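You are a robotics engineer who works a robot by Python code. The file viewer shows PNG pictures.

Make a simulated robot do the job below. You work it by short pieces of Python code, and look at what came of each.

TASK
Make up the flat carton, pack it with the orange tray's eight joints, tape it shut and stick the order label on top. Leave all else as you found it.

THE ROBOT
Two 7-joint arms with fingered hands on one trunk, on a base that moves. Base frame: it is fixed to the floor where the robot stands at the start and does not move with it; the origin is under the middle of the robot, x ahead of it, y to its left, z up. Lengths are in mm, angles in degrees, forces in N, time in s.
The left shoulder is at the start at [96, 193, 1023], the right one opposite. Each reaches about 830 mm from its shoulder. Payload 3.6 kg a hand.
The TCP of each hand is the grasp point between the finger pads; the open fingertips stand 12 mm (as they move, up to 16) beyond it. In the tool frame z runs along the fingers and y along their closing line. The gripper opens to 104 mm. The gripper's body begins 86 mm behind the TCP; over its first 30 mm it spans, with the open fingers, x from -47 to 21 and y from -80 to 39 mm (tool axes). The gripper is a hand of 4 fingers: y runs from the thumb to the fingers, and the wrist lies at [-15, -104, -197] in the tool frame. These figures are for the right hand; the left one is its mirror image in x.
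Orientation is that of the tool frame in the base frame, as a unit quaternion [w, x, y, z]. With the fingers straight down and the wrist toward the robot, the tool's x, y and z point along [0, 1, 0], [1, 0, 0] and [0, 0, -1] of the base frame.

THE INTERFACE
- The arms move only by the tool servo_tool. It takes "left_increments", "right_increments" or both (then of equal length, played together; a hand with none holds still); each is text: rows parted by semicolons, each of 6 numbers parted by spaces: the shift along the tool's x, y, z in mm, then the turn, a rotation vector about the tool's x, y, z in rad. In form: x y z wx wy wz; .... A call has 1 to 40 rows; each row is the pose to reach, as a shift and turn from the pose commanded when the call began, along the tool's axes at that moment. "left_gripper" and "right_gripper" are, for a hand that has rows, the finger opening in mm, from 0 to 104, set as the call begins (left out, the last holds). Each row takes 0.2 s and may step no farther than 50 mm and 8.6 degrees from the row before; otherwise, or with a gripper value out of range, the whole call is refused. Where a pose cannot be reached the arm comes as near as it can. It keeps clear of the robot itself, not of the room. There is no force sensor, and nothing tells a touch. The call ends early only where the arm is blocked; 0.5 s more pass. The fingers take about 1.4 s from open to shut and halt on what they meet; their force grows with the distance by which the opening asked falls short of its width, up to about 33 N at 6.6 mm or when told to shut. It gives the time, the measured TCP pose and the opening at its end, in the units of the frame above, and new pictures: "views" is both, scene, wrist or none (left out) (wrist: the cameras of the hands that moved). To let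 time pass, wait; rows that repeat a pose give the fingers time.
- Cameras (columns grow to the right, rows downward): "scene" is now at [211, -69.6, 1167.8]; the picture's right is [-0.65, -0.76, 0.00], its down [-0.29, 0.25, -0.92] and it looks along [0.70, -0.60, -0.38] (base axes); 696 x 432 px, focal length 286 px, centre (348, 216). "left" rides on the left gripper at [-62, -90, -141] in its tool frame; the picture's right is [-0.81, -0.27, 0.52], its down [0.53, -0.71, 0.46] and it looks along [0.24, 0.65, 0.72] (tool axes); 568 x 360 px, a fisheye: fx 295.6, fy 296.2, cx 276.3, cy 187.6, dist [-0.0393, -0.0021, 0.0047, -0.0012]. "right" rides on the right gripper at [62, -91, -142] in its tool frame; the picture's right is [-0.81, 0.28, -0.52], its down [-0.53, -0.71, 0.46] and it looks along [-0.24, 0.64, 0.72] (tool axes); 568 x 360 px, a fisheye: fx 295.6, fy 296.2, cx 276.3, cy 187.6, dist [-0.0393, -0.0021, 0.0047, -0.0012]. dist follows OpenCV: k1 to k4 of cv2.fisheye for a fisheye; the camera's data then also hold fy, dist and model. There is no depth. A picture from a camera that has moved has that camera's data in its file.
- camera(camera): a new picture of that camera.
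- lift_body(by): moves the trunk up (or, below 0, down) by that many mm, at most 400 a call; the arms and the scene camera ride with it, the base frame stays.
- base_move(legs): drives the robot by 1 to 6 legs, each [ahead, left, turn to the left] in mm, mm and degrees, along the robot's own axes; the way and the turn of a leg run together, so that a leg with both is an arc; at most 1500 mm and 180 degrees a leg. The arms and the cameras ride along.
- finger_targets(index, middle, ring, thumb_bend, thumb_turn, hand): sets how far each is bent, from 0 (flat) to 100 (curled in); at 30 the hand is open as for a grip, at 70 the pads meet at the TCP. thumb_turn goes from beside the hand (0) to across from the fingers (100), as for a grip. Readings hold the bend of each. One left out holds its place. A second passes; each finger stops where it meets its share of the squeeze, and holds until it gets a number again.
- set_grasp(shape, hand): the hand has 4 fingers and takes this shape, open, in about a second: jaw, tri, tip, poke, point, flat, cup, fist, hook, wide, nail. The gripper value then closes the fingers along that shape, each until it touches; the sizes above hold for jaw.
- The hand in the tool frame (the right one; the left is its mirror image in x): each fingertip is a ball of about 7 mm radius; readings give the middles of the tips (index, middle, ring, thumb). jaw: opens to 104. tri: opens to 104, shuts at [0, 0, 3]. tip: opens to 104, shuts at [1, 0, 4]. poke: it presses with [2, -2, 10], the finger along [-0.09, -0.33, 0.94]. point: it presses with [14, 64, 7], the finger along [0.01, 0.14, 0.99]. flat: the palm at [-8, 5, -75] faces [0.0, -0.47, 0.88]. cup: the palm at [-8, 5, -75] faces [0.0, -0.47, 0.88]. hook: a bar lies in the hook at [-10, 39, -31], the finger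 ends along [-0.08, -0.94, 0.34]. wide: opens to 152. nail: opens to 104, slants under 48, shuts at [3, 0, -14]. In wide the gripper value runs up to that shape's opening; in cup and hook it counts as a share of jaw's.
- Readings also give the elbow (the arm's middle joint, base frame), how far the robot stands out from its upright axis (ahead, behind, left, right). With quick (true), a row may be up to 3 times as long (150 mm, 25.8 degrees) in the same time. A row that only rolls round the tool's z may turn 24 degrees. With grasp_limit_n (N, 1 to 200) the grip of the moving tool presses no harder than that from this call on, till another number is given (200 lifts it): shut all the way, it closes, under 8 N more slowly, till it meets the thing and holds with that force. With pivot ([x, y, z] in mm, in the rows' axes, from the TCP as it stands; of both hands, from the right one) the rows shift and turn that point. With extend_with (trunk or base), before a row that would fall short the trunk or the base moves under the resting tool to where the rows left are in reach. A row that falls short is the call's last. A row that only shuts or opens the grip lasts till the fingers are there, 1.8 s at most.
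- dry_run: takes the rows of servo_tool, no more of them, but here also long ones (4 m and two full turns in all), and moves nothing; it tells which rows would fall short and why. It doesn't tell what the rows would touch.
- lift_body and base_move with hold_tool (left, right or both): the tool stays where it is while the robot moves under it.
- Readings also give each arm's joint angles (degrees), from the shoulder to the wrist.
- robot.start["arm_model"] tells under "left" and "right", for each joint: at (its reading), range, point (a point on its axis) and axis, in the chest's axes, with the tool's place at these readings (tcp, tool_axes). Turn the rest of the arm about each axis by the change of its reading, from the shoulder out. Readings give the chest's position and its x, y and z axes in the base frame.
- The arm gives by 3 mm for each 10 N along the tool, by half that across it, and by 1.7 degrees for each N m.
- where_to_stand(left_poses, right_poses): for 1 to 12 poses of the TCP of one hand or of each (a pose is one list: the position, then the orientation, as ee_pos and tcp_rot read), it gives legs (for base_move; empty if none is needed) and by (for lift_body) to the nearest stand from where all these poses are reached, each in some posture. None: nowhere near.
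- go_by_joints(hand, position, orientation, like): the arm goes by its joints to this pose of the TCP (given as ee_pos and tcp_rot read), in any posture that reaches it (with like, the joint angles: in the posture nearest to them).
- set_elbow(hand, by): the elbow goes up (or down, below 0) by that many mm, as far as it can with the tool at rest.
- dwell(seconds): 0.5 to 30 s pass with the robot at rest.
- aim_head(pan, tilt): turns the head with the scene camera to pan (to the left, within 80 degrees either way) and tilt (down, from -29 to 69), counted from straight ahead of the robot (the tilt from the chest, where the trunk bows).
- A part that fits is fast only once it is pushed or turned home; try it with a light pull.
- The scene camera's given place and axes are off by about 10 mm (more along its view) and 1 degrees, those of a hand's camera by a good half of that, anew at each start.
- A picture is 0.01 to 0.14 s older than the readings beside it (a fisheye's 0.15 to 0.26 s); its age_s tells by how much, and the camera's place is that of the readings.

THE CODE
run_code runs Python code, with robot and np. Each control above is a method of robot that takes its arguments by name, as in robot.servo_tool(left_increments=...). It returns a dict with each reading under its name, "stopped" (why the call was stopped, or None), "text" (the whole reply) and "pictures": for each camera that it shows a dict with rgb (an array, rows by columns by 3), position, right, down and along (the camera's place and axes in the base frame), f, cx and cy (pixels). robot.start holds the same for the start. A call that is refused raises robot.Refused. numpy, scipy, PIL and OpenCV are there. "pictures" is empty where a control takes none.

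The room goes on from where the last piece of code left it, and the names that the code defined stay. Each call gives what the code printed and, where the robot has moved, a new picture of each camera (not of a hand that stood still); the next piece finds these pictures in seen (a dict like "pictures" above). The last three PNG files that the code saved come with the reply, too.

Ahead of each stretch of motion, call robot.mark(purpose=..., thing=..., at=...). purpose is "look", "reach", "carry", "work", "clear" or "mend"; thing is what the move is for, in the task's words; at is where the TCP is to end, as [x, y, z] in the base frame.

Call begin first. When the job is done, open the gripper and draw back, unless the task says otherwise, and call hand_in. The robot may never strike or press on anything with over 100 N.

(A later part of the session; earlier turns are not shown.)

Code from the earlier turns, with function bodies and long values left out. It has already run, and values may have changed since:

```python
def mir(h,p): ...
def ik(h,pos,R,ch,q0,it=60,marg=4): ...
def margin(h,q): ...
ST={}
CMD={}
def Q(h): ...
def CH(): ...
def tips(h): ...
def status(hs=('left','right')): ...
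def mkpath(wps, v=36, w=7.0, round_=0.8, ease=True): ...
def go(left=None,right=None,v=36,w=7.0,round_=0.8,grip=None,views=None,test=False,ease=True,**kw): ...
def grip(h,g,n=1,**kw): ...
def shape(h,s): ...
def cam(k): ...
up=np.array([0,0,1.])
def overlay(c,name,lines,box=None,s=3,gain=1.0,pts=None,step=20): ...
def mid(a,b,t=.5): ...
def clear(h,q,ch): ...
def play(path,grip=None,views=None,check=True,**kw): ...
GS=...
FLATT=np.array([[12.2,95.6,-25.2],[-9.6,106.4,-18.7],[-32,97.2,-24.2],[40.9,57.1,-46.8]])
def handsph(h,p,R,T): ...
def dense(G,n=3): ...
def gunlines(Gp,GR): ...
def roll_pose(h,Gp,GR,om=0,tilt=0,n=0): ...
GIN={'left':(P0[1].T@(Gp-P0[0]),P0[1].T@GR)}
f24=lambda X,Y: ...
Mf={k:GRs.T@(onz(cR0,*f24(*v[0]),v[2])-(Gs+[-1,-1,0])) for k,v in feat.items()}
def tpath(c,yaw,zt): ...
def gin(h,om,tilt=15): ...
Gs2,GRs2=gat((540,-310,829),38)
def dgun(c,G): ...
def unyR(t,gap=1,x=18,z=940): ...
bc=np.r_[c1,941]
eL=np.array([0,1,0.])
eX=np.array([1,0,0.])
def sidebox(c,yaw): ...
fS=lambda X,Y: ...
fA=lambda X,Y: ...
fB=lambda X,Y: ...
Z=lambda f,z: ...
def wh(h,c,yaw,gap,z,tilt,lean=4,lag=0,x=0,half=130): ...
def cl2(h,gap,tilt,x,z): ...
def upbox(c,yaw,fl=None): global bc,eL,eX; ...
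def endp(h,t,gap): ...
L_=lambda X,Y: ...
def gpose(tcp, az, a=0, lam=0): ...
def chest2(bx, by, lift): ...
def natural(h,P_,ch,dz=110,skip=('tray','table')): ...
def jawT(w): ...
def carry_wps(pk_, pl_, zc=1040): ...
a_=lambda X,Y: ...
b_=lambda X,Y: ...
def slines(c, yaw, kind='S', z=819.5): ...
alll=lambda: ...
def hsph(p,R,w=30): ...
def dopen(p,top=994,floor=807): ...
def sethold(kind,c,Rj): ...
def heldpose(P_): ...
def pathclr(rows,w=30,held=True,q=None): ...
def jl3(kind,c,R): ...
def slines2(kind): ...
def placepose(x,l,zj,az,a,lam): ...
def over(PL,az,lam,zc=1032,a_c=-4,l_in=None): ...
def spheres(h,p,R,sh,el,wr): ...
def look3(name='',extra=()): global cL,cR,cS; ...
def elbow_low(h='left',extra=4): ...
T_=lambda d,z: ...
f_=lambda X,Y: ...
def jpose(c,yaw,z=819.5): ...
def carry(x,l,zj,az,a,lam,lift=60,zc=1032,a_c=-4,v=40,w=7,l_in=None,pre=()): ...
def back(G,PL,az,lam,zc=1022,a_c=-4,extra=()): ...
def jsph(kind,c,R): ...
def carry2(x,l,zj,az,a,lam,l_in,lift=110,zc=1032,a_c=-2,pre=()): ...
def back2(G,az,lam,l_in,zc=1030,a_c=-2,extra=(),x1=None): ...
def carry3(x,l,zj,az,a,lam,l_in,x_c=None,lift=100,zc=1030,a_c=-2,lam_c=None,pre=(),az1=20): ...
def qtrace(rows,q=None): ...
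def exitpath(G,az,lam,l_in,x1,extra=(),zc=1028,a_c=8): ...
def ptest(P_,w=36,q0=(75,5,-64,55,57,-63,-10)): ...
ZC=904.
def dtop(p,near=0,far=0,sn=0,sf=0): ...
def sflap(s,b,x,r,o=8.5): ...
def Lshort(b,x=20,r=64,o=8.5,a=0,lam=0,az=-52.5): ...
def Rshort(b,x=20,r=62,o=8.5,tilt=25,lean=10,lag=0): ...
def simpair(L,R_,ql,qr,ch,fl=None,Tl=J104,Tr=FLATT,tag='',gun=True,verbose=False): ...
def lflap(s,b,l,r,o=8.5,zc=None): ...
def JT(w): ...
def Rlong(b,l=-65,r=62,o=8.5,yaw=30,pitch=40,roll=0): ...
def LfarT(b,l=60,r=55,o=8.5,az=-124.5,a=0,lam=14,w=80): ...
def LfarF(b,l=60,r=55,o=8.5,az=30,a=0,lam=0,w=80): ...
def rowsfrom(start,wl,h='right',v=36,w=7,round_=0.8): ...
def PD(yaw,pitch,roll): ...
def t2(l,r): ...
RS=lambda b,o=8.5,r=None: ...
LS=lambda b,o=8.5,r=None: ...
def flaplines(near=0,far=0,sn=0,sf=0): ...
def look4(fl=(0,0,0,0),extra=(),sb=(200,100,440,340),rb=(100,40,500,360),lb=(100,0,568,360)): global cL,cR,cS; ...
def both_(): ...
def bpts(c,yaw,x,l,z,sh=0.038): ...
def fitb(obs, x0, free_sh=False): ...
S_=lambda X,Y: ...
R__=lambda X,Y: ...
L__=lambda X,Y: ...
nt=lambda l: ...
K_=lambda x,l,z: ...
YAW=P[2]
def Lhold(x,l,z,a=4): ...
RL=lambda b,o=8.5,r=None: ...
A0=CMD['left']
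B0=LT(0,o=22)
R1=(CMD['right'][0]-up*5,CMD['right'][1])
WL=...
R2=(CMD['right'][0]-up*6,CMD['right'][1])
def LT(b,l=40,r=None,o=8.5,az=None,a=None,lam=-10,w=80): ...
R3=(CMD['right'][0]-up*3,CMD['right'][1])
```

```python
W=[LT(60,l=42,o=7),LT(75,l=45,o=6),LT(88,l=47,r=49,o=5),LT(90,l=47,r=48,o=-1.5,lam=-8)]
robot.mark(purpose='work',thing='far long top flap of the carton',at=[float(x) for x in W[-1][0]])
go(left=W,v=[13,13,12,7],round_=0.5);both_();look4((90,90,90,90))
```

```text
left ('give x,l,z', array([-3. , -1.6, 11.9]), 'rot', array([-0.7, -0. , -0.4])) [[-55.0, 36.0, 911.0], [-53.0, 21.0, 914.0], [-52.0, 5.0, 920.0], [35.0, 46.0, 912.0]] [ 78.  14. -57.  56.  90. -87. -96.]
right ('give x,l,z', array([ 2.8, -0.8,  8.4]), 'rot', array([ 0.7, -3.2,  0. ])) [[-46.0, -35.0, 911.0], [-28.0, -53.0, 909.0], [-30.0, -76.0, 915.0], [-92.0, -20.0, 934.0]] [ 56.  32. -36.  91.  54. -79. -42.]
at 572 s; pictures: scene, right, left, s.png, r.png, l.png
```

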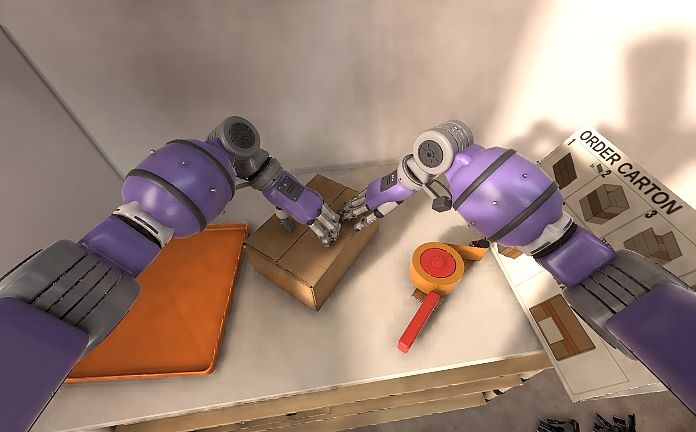

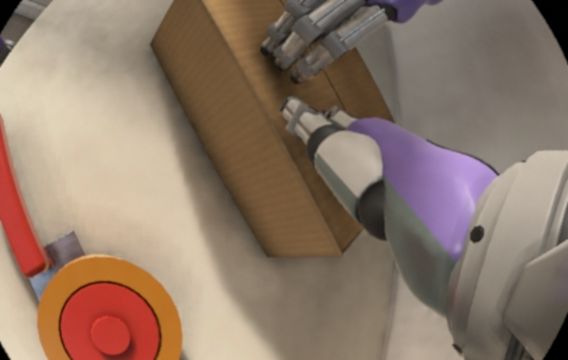

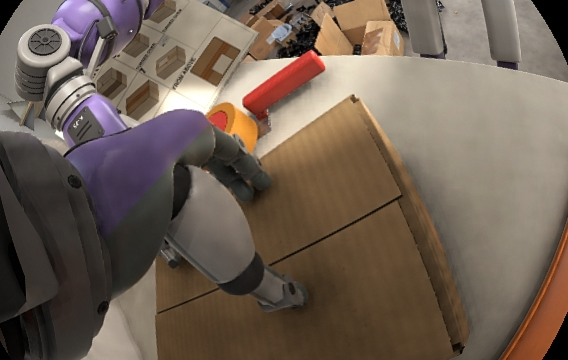

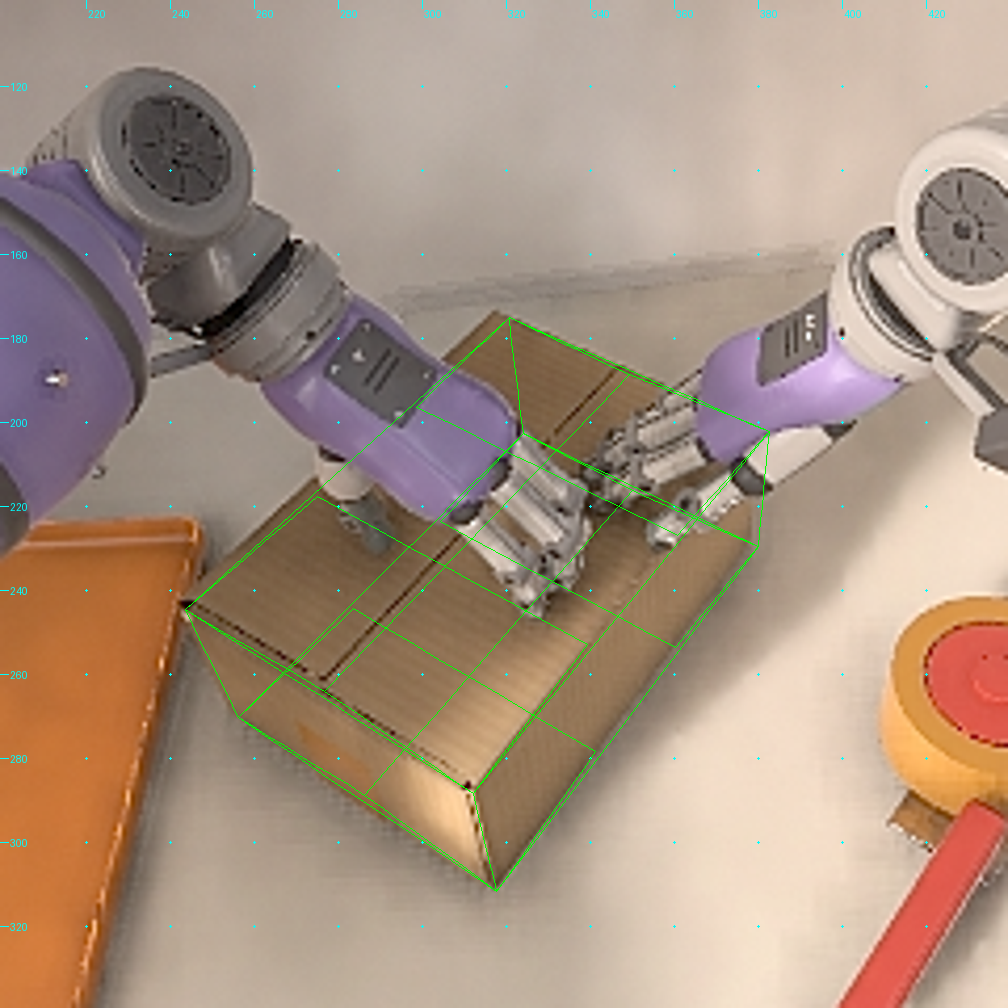

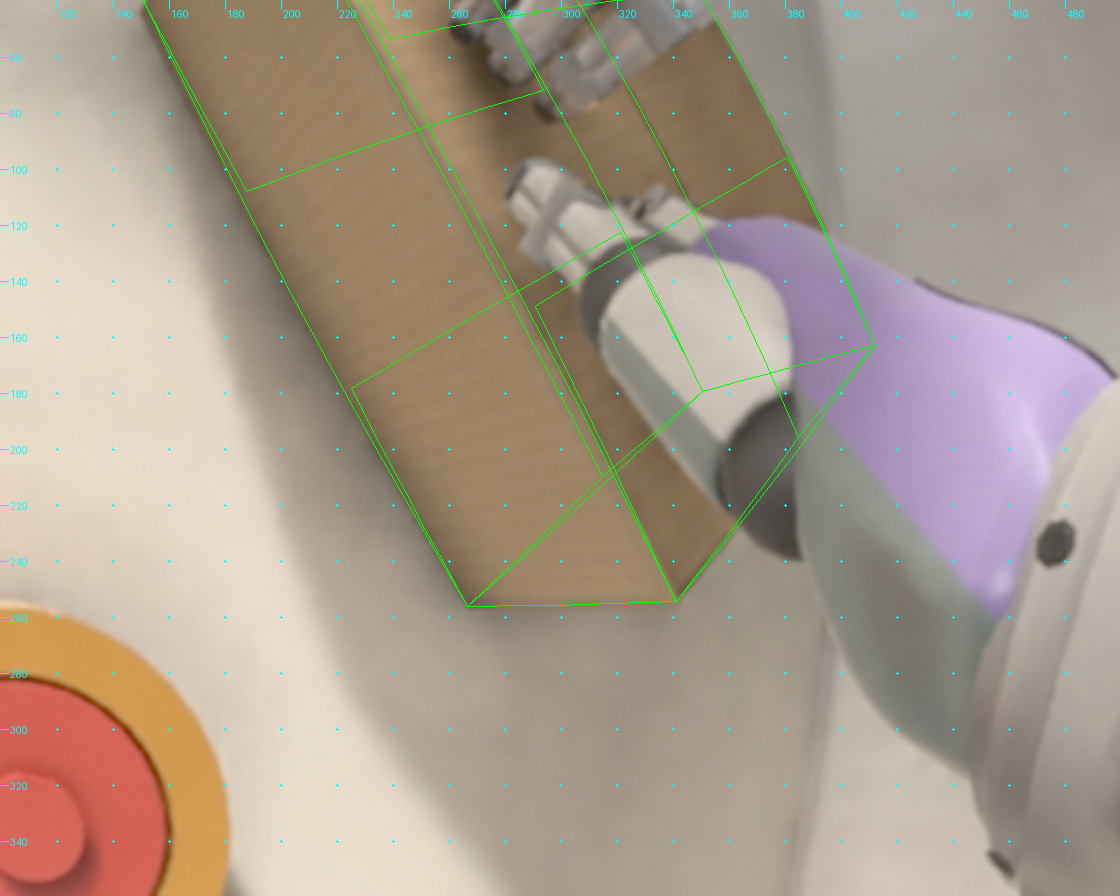

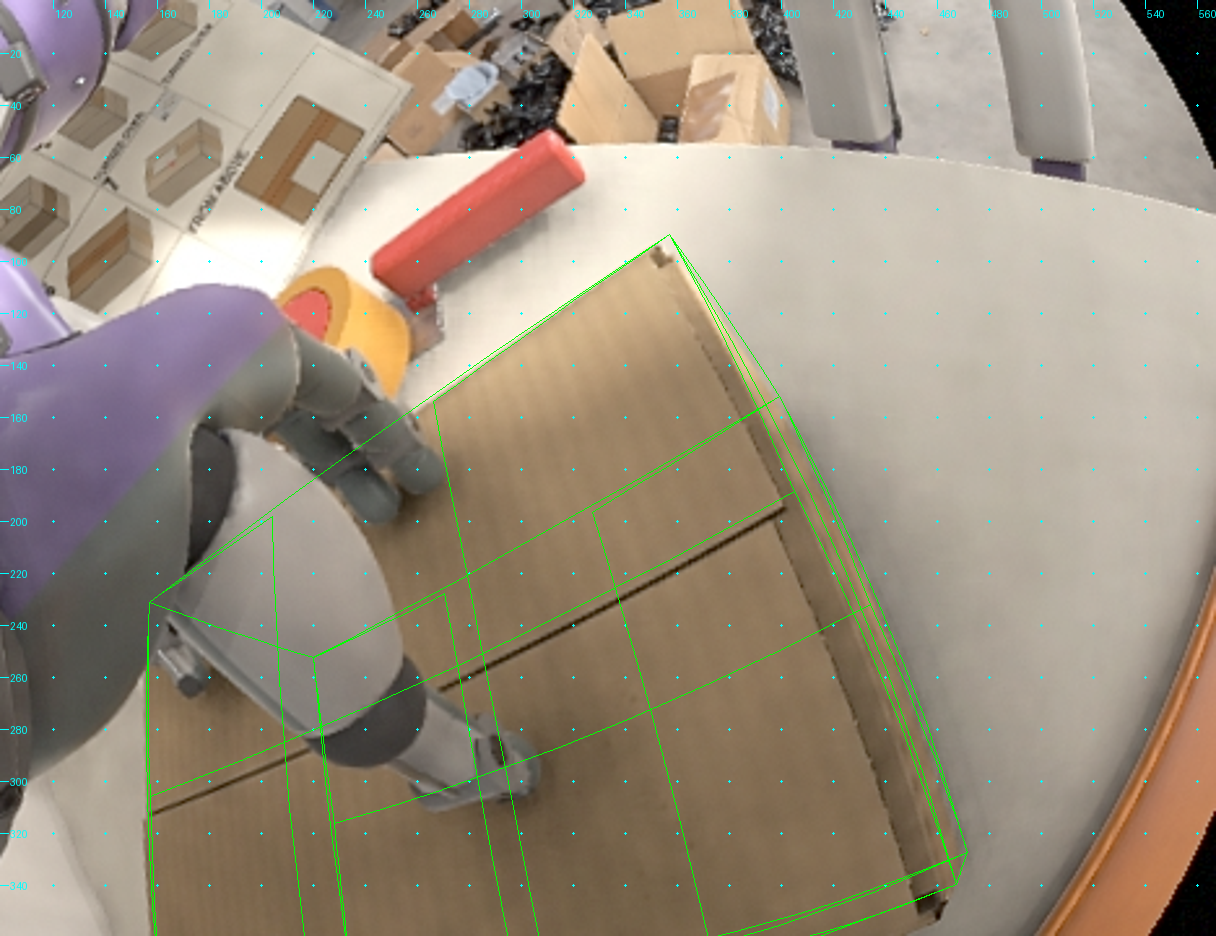

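```python
chL=chest2(105.5,-65.5,168)
for om in (-5,-12,-20,-28):
    g_=gin('right',om,15);G=tpath(bc,YAW,904.5)
    poses=[(Gp_+GR_@g_[0],GR_@g_[1]) for Gp_,GR_ in dense(G,2)]
    q,e=ik('right',*poses[0],chL,np.array([58,11,-11,86,7,-57,128.]),it=80,marg=1);q0=q.copy();mm=999;em=0;W={}
    for P_ in poses:
        q,e=ik('right',*P_,chL,q,it=30,marg=1);mm=min(mm,margin('right',q));em=max(em,e)
        for k,v in clear('right',q,chL).items(): W[k]=min(W.get(k,999),v[0])
    qp,e=ik('right',*roll_pose('right',Gs2,GRs2,om,15,1),CH(),np.array([5,34,-2,119,28,-46,5.]),it=80,marg=1)
    print(om,'marg',round(mm),round(em,1),{k:v for k,v in W.items() if v<60},np.round(q0),np.round(q),'pick',np.round(qp),{k:v for k,v in clear('right',qp,CH()).items() if v[0]<70})
print(GS)
```

```text
-5 marg 4 0.3 {'table': 22} [ 52.  10. -14.  88. -12. -41. 130.] [  20.   -5.  -51.  102. -112.  -51.  165.] pick [ 11.  52. -17. 107.  60. -31. -18.] {'card': (52, 'fore')}
-12 marg 7 0.3 {'table': 38} [ 53.  11. -13.  89.  -5. -47. 129.] [  21.   -4.  -54.  105. -102.  -55.  161.] pick [  7.  45. -11. 110.  46. -35.  -8.] {'card': (63, 'fore')}
-20 marg 10 0.2 {'table': 58} [ 56.  11. -12.  89.   2. -54. 129.] [ 24.  -3. -58. 108. -91. -62. 157.] pick [  5.  36.  -6. 113.  33. -40.   0.] {}
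-28 marg 13 0.5 {} [ 58.  11. -10.  88.   9. -61. 129.] [ 29.  -2. -62. 111. -80. -70. 155.] pick [  4.  29.  -3. 115.  22. -45.   6.] {}
[((0, 0, -14), 13), ((0, 0, 14), 13), ((25, 11, -16), 10), ((25, 11, 16), 10), ((np.float64(82.0), np.float64(110.0), 0), 29), ((np.float64(73.79898987322333), np.float64(129.79898987322332), 0), 29), ((np.float64(54.0), np.float64(138.0), 0), 29), ((np.float64(34.20101012677667), np.float64(129.79898987322332), 0), 29), ((np.float64(26.0), np.float64(110.0), 0), 29), ((np.float64(34.201010126776666), np.float64(90.20101012677668), 0), 29), ((np.float64(53.99999999999999), np.float64(82.0), 0), 29), ((np.float64(73.79898987322332), np.float64(90.20101012677667), 0), 29), ((16.5, np.float64(175.0), 0), 18), ((16.5, np.float64(200.75), 0), 18), ((16.5, np.float64(226.5), 0), 18), ((16.5, np.float64(252.25), 0), 18), ((16.5, np.float64(278.0), 0), 18), ((10, 20, -22), 12), ((10, 45, -22), 12), ((10, 70, -22), 12), ((10, 140, -22), 12), ((10, 165, -22), 12)]
at 572 s; pictures: none, as the robot has not moved
```

```python
OM=-25
GK=roll_pose('right',Gs2,GRs2,OM,15,1);GH=(GK[0]+up*95,GK[1])
A0=CMD['right'];L1=(CMD['left'][0]-up*2,CMD['left'][1])
WR=[(A0[0]+up*38-eX*10-eL*6,A0[1]),(mid(A0,GH,.5)[0]+up*28,mid(A0,GH,.5)[1]),GH]
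path=mkpath({'left':[L1]*3,'right':WR},[22,34,30],7)
simpair(path['left'],path['right'],Q('left'),Q('right'),CH(),(90,90,90,90),Tl=JT(80),tag=str(len(path['left'])))
print([round(min(dtop(c,90,90,90,90)-r for c,r,n_ in handsph('right',*P_,FLATT))) for P_ in path['right']]);print(np.round(GH[0]))
print([np.round(P_[0]+P_[1]@FLATT[1]).tolist() for P_ in path['right']])
```

```text
13 {'mL': (29, 12, ''), 'mR': (16, 12, ''), 'LR': (27, 0, 'fing/fing'), 'lfing': (-8, 0, 'fing'), 'rfing': (-8, 0, 'fing')} 
    L [ 77.  14. -57.  53.  90. -86. -98.] [ 421.  177. 1118.] R [  8.  39.  -1. 128.  30. -58.  13.] [ 132. -454. 1017.]
[-8, -2, 15, 24, 32, 39, 46, 51, 59, 70, 84, 97, 102]
[ 538. -305.  927.]
[[677.0, -129.0, 898.0], [676.0, -134.0, 913.0], [675.0, -142.0, 930.0], [675.0, -152.0, 939.0], [675.0, -165.0, 947.0], [673.0, -178.0, 954.0], [670.0, -194.0, 961.0], [666.0, -211.0, 966.0], [661.0, -230.0, 968.0], [654.0, -250.0, 970.0], [646.0, -271.0, 972.0], [638.0, -287.0, 972.0], [636.0, -292.0, 973.0]]
at 572 s; pictures: none, as the robot has not moved
```

```python
robot.mark(purpose='reach',thing='tape gun',at=[float(x) for x in GK[0]])
play(path);shape('right','wide')
both_();status(('right',))
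cS=cam('scene');cL=cam('left');cR=cam('right');L=gunlines(Gs2,GRs2)
overlay(cS,'s.png',L+flaplines(90,90,90,90),(230,140,530,380),4,gain=1.3);overlay(cR,'r.png',L,(100,40,500,360),2.8,gain=1.2);overlay(cL,'l.png',L+flaplines(90,90,90,90),(100,0,568,360),2.6,gain=1.4)
```

```text
left ('give x,l,z', array([-2.5, -0.9, 14.5]), 'rot', array([-0.7,  0.4, -0.2])) [[-53.0, 37.0, 912.0], [-51.0, 21.0, 914.0], [-51.0, 5.0, 921.0], [34.0, 44.0, 914.0]] [ 78.  14. -57.  56.  90. -87. -96.]
right ('give x,l,z', array([ 0.2, -1.4, -1.5]), 'rot', array([-0.1, -0.4,  0.2])) [[-188.0, -112.0, 962.0], [-196.0, -128.0, 961.0], [-207.0, -141.0, 964.0], [-311.0, -27.0, 914.0]] [  7.  38.   0. 128.  31. -58.  11.]
right tcp [ 539.4 -305.6  925.4] err [ 1.1 -0.8 -1.5] rot [ 0.3 -0.3  0.2] q [  7.  38.   0. 128.  31. -58.  11.] el [133.5, -447.9, 1013.2] w 127.4 {}
t 576.4 base [105.5, -65.5, 0.1] chest [127.4, -64.2, 1267.1]
at 576 s; pictures: scene, right, left, s.png, r.png, l.png
```

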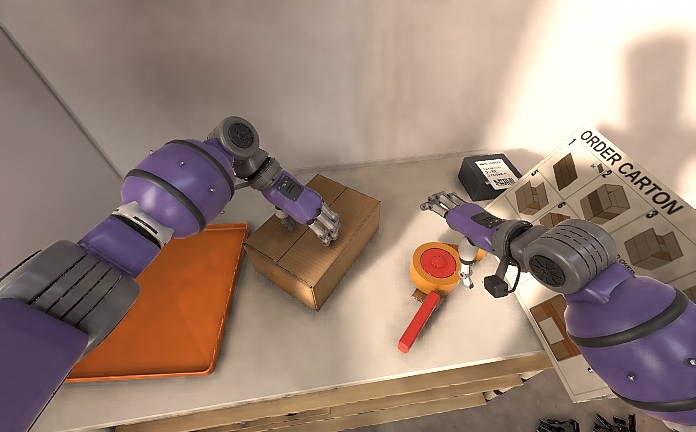

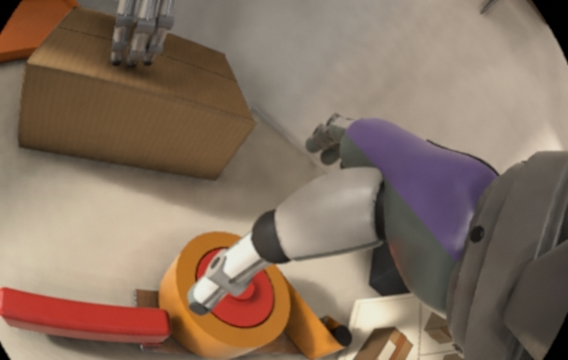

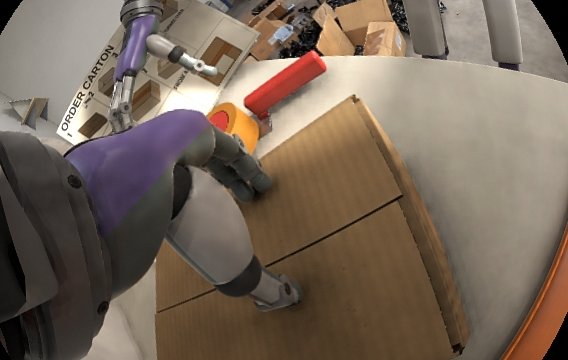

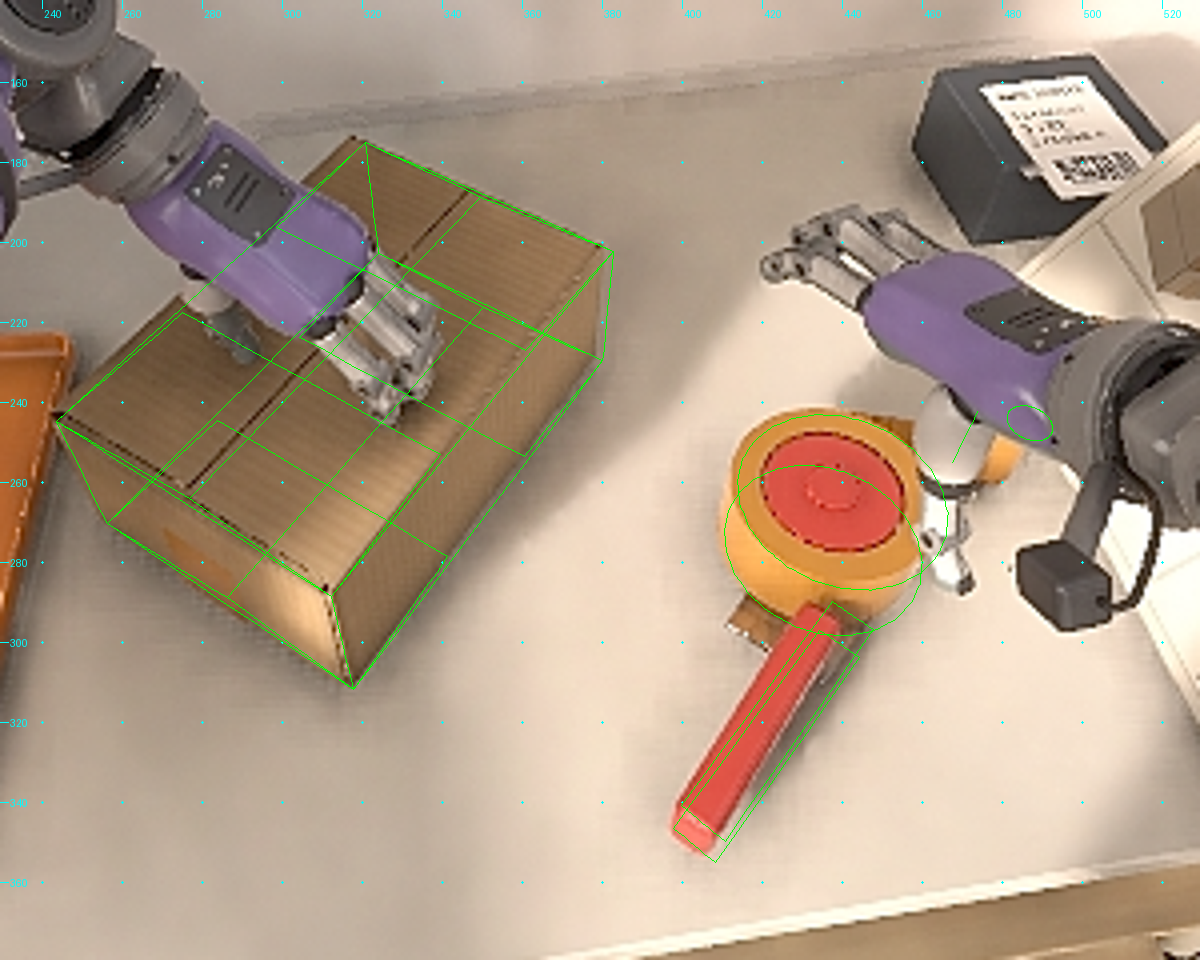

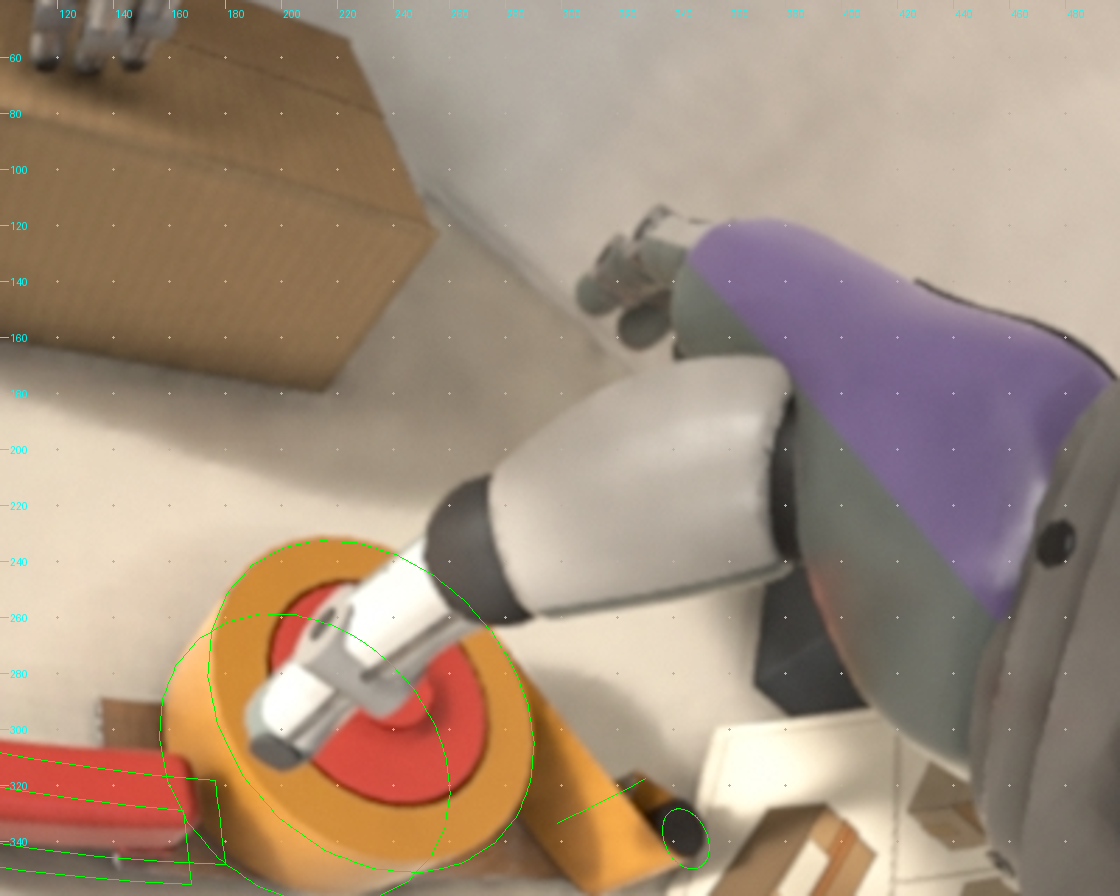

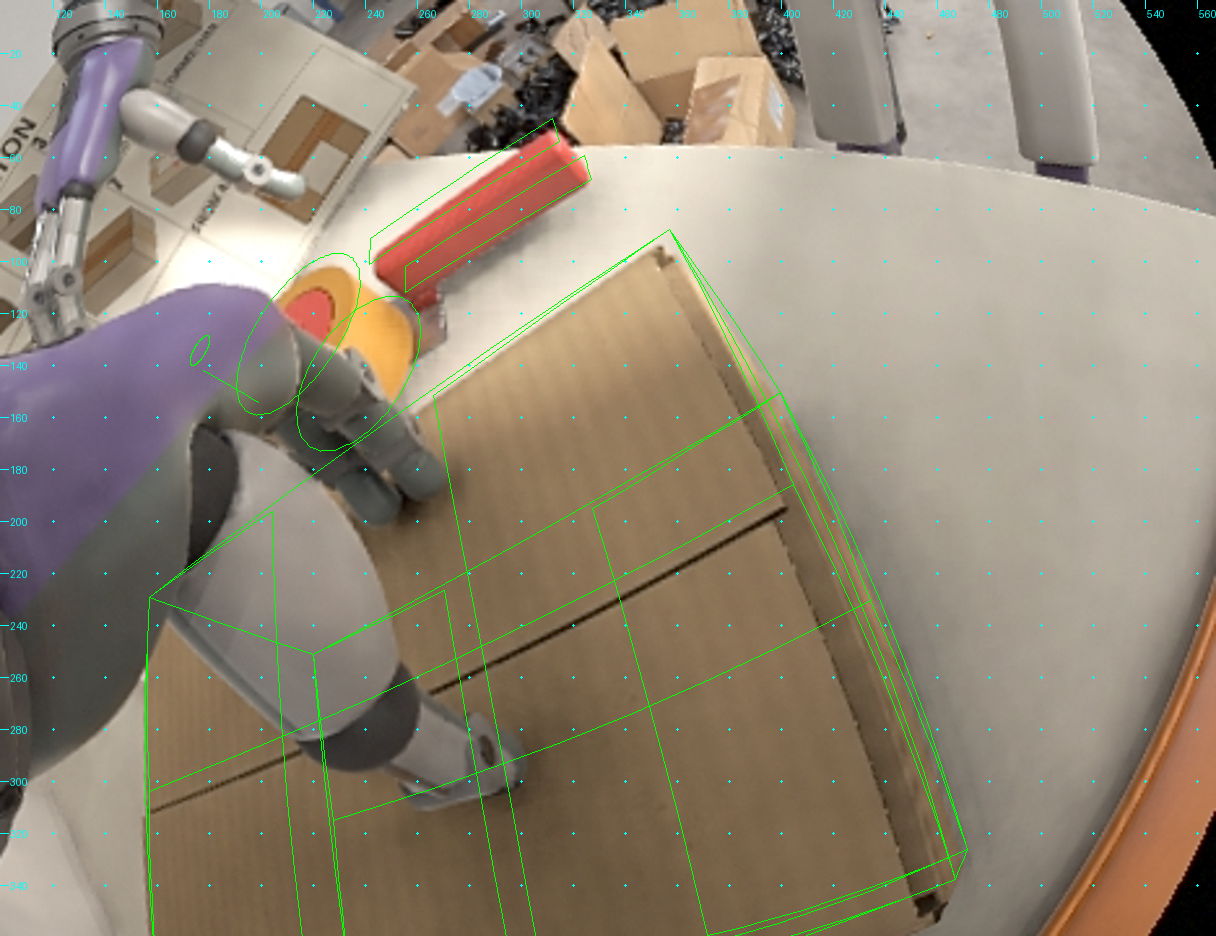

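```python
import inspect
status()
cS=cam('scene');cR=cam('right');cL=cam('left')
L=flaplines()+gunlines(Gs2,GRs2)
overlay(cS,'s.png',L,None,2,gain=1.3);overlay(cR,'r.png',L,None,2.2,gain=1.5);overlay(cL,'l.png',L,None,2.2,gain=1.4)
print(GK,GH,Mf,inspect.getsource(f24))
print(GIN['right'], gin('right',-25,15))
```

```text
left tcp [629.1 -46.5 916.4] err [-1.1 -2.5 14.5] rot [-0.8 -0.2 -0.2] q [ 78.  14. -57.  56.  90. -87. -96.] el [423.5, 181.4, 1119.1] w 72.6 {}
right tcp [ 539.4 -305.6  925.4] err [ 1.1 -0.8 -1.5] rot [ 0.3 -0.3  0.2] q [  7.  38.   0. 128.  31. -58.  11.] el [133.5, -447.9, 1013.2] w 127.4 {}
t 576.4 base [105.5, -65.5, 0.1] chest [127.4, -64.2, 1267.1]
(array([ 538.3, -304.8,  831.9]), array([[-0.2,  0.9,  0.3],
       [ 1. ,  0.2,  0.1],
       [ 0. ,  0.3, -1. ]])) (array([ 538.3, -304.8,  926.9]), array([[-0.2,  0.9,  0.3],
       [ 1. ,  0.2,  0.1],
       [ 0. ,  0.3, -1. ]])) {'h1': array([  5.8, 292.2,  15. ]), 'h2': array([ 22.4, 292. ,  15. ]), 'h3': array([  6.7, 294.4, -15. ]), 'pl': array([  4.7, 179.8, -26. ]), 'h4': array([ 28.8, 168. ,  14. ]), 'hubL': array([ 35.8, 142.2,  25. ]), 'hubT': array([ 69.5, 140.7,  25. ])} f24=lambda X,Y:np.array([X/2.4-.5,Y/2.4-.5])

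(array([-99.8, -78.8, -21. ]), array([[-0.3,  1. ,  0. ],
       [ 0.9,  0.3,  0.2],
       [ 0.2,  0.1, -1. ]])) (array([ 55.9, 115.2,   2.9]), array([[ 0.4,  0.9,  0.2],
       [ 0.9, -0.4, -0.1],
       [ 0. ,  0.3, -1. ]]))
at 576 s; pictures: s.png, r.png, l.png
```

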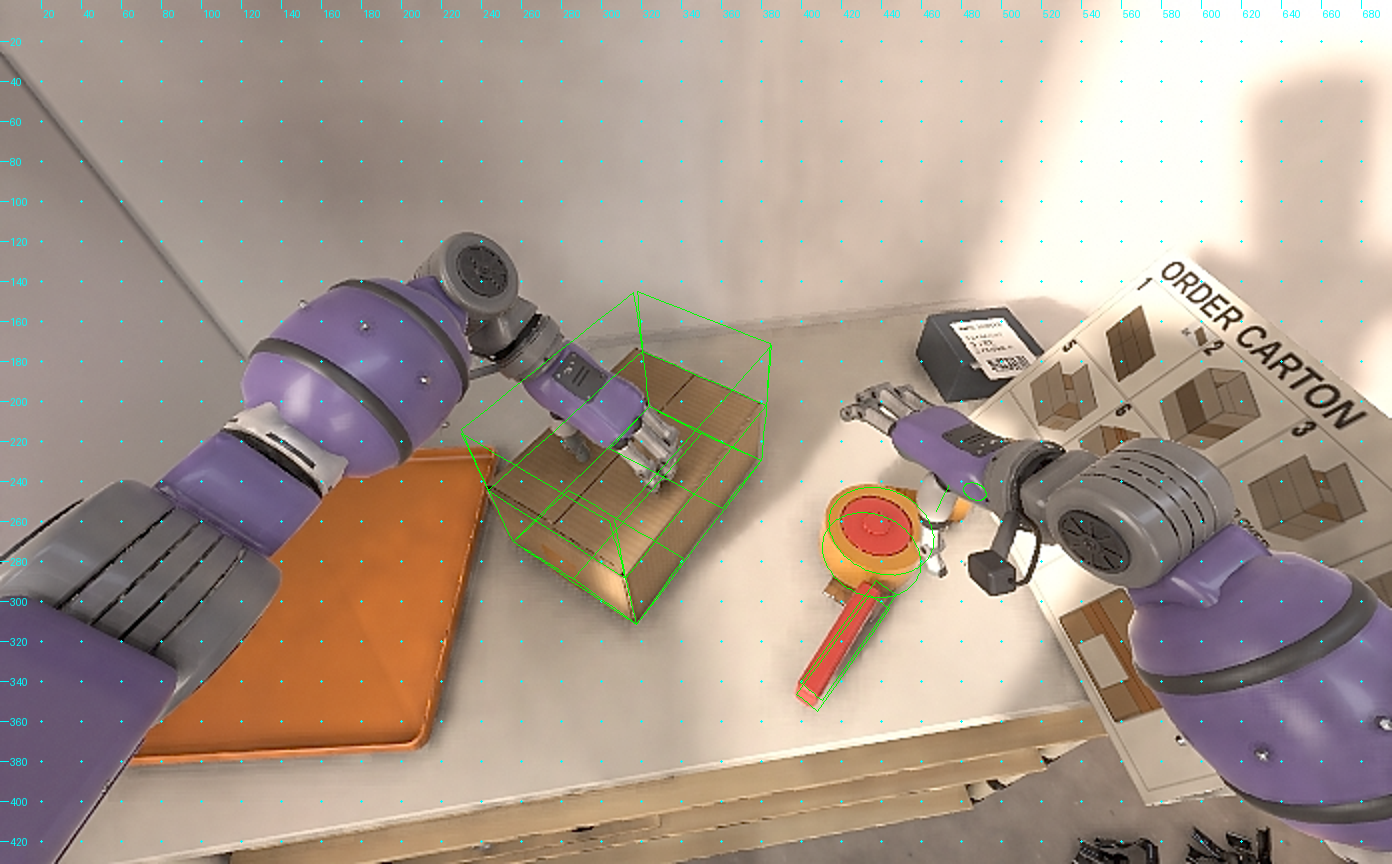

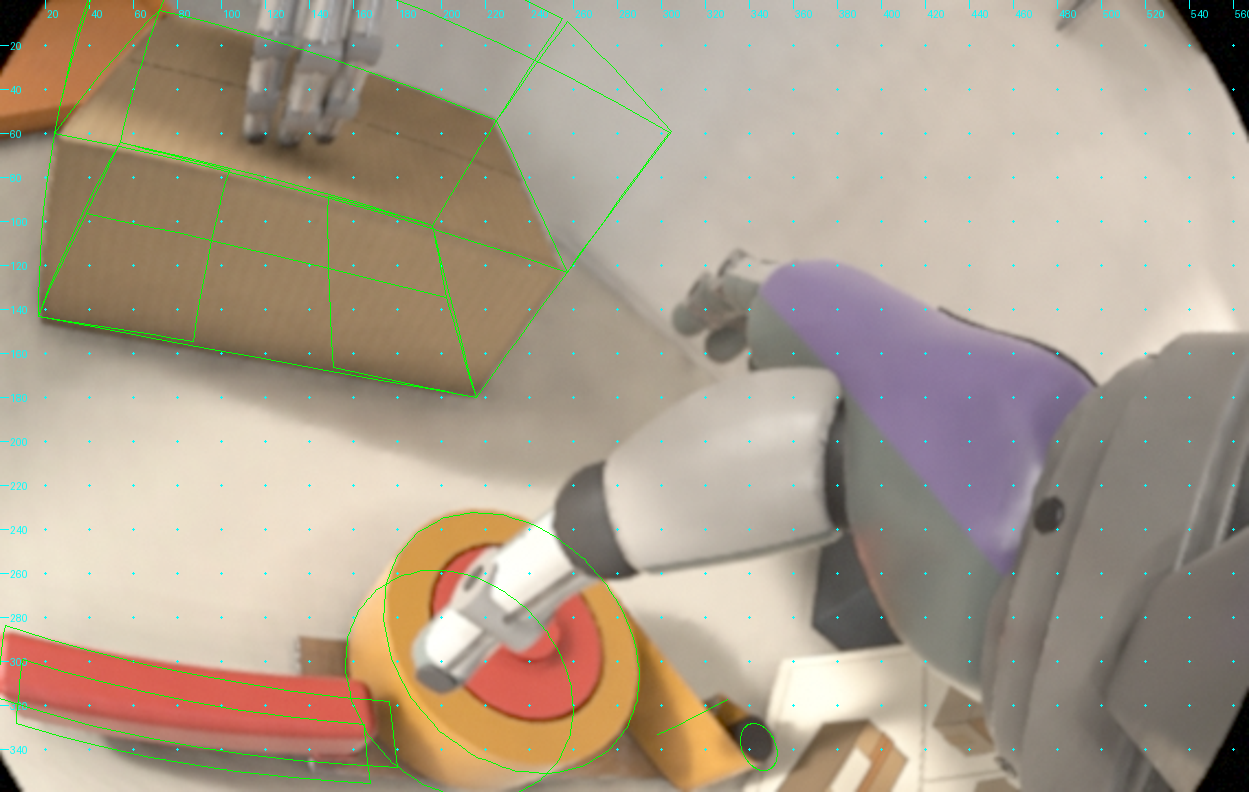

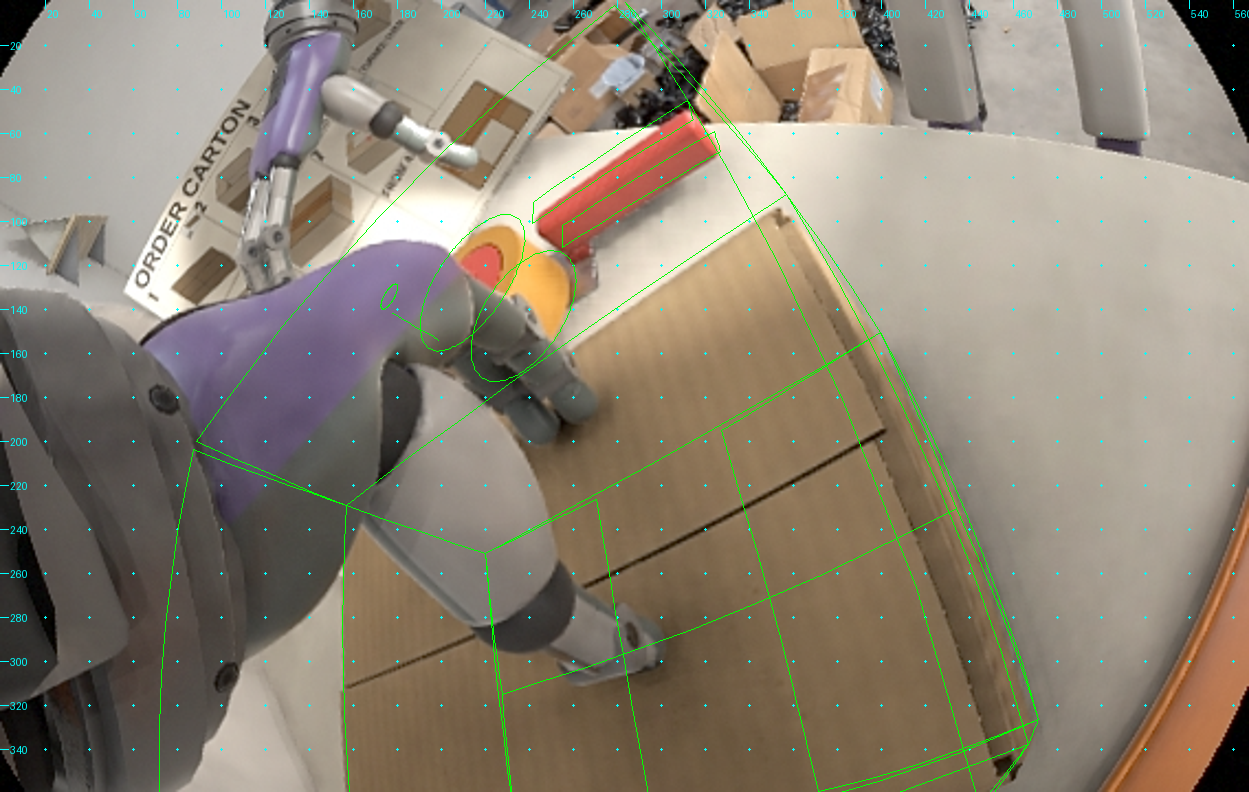

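```python
robot.mark(purpose='reach',thing='tape gun',at=[float(x) for x in GK[0]])
go(right=[GK],v=26,grip={'right':138})
print(ST['right_grip_width']);status(('right',))
cR=cam('right');overlay(cR,'r.png',gunlines(Gs2,GRs2),None,2.2,gain=1.5)
cL=cam('left');overlay(cL,'l.png',gunlines(Gs2,GRs2),(100,0,380,200),4,gain=1.4)
cS=cam('scene');overlay(cS,'s.png',gunlines(Gs2,GRs2),(360,180,560,380),5,gain=1.2)
print([np.round(GRs2.T@(t-Gs2)) for t in tips('right')])
```

```text
138.3
right tcp [ 538.7 -304.8  830. ] err [ 0.4 -0.  -1.9] rot [ 0.2 -0.3  0.2] q [  4.  33.  -5. 114.  26. -42.   5.] el [112.1, -423.6, 998.3] w 138.3 {}
t 578.2 base [105.5, -65.5, 0.1] chest [127.4, -64.2, 1267.1]
[array([122.,  91.,  29.]), array([116.,  75.,  27.]), array([110.,  61.,  32.]), array([-13., 148., -11.])]
at 578 s; pictures: scene, right, r.png, l.png, s.png
```

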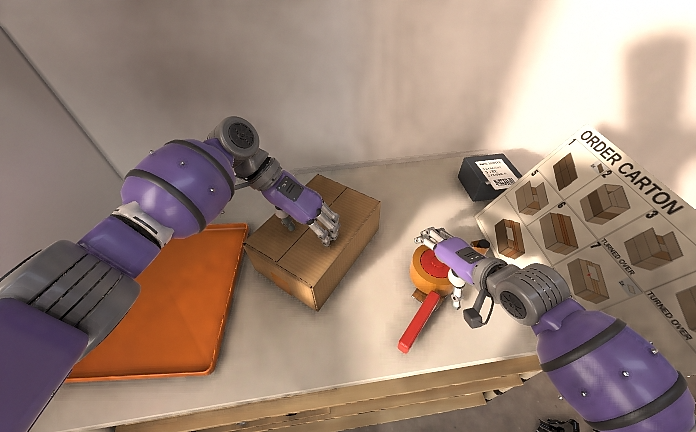

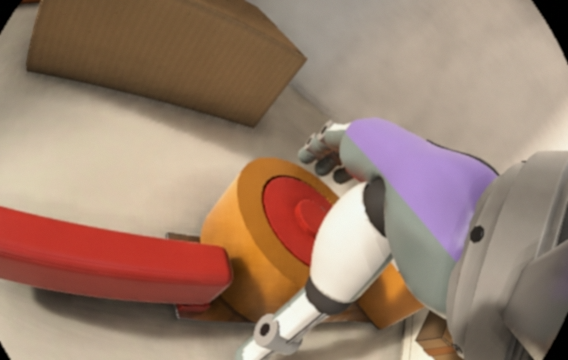

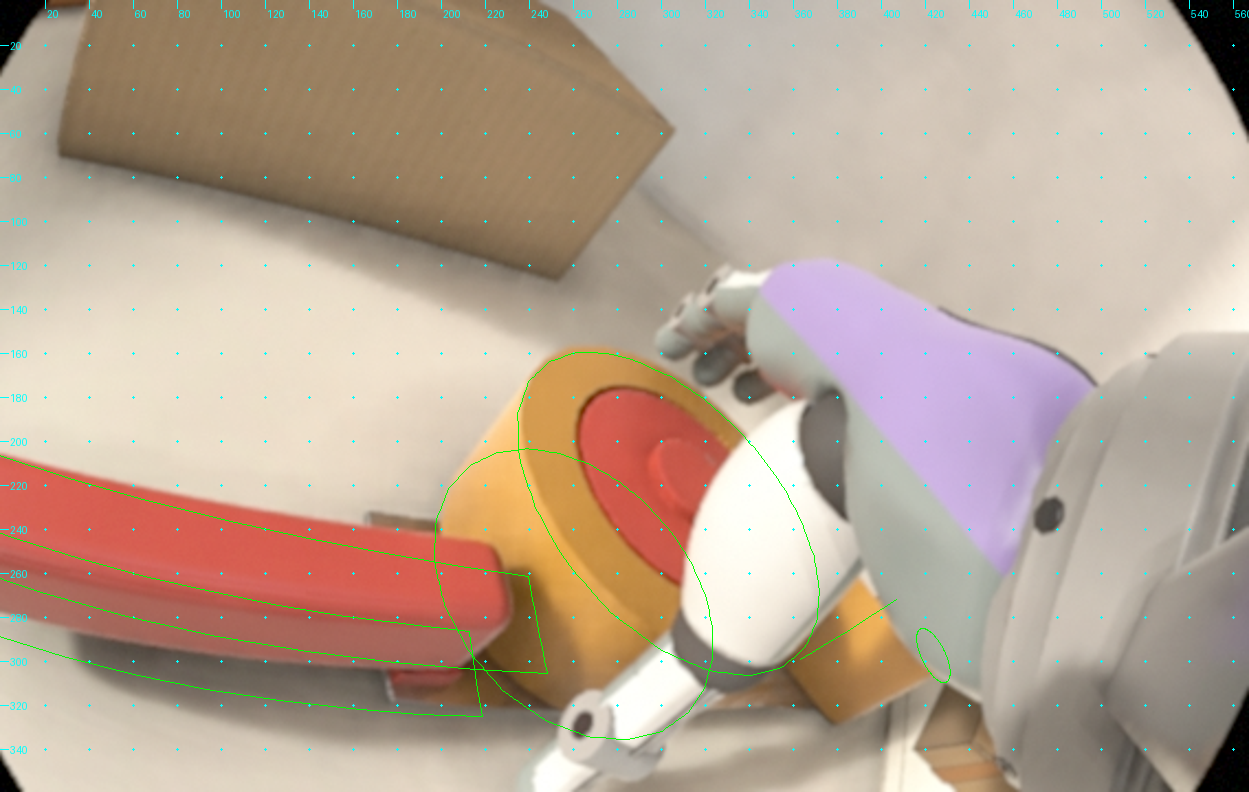

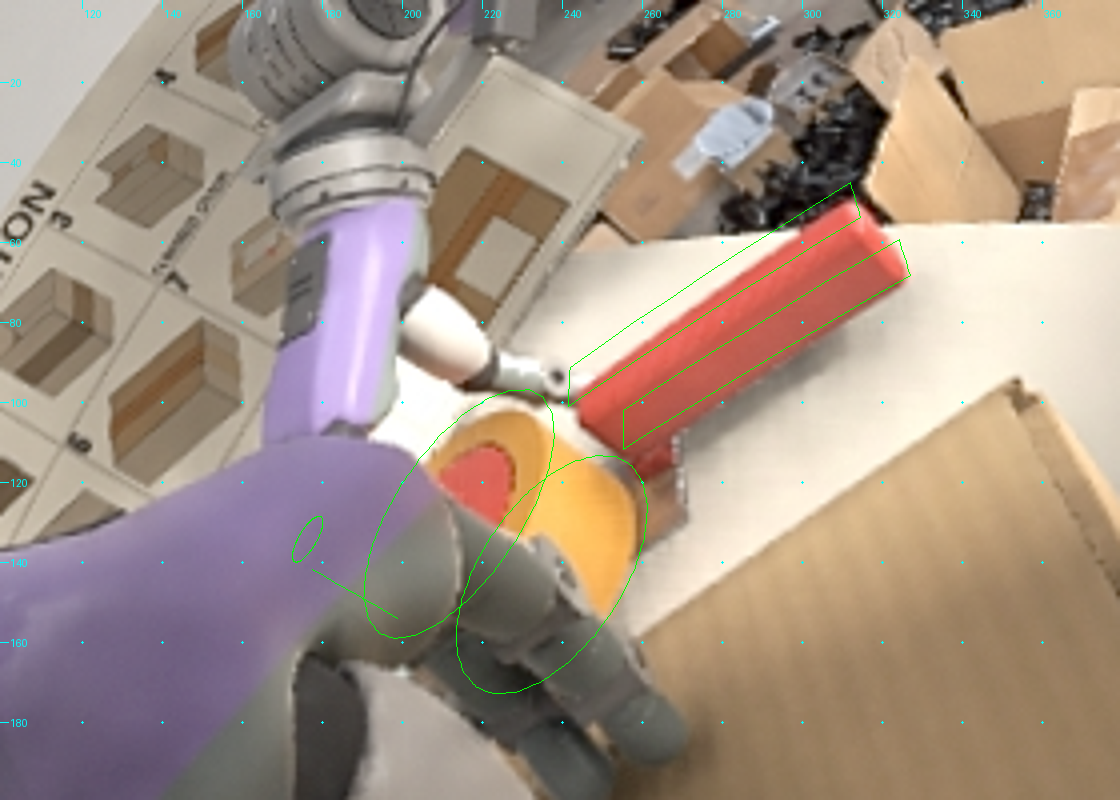

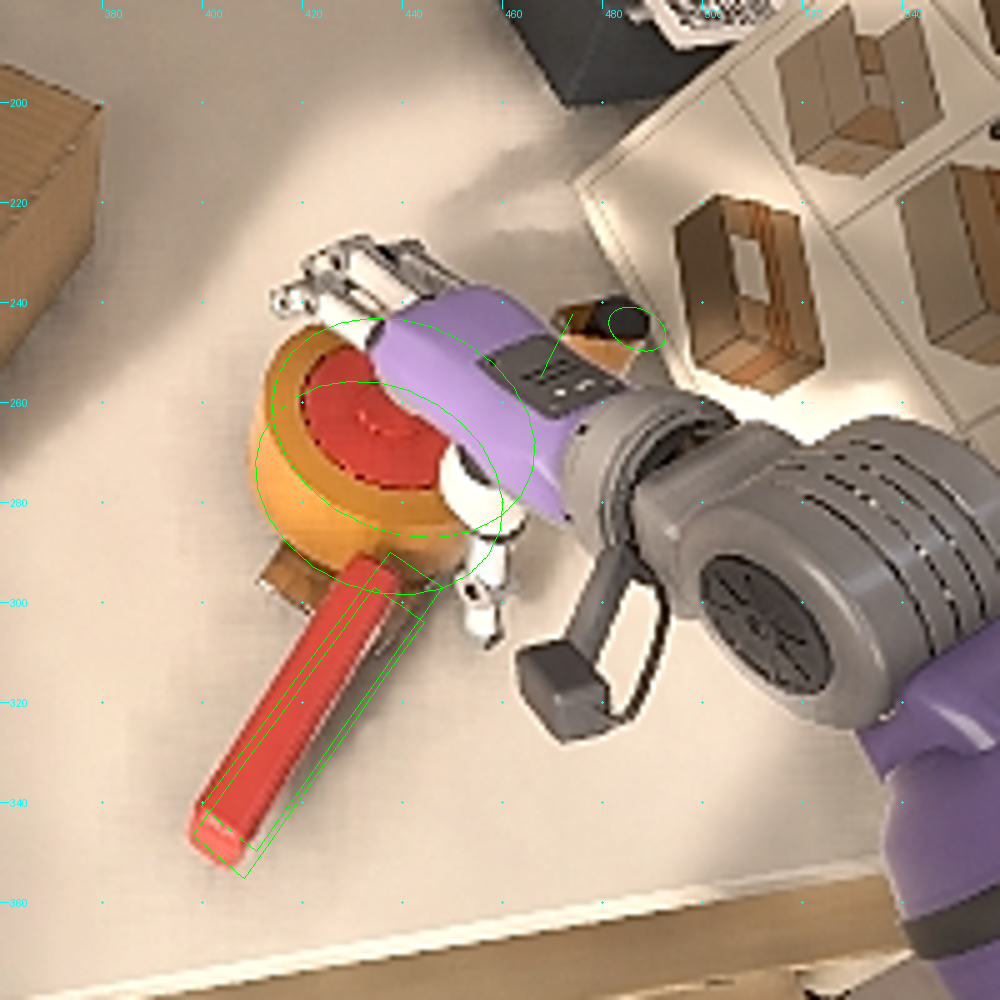

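```python
grip('right',0)
print(ST['right_grip_width']);status(('right',))
cR=cam('right');overlay(cR,'r.png',gunlines(Gs2,GRs2),None,2.4,gain=1.5)
cS=cam('scene');overlay(cS,'s.png',gunlines(Gs2,GRs2),(360,180,560,380),5,gain=1.2)
print([np.round(GRs2.T@(t-Gs2)) for t in tips('right')],[round(np.hypot(*((GRs2.T@(t-Gs2))[:2]-[54,110]))) for t in tips('right')])
print(GS)
```

```text
117.3
right tcp [ 538.7 -304.9  829.8] err [ 0.4 -0.1 -2.1] rot [ 0.2 -0.4  0.5] q [  4.  33.  -5. 114.  26. -42.   5.] el [115.3, -422.3, 998.4] w 117.3 {}
t 580.5 base [105.5, -65.5, 0.1] chest [127.4, -64.2, 1267.1]
[array([115.,  93.,  21.]), array([109.,  79.,  18.]), array([99., 65., 19.]), array([  8., 137., -17.])] [64, 63, 63, 53]
[((0, 0, -14), 13), ((0, 0, 14), 13), ((25, 11, -16), 10), ((25, 11, 16), 10), ((np.float64(82.0), np.float64(110.0), 0), 29), ((np.float64(73.79898987322333), np.float64(129.79898987322332), 0), 29), ((np.float64(54.0), np.float64(138.0), 0), 29), ((np.float64(34.20101012677667), np.float64(129.79898987322332), 0), 29), ((np.float64(26.0), np.float64(110.0), 0), 29), ((np.float64(34.201010126776666), np.float64(90.20101012677668), 0), 29), ((np.float64(53.99999999999999), np.float64(82.0), 0), 29), ((np.float64(73.79898987322332), np.float64(90.20101012677667), 0), 29), ((16.5, np.float64(175.0), 0), 18), ((16.5, np.float64(200.75), 0), 18), ((16.5, np.float64(226.5), 0), 18), ((16.5, np.float64(252.25), 0), 18), ((16.5, np.float64(278.0), 0), 18), ((10, 20, -22), 12), ((10, 45, -22), 12), ((10, 70, -22), 12), ((10, 140, -22), 12), ((10, 165, -22), 12)]
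at 580 s; pictures: scene, right, r.png, s.png
```

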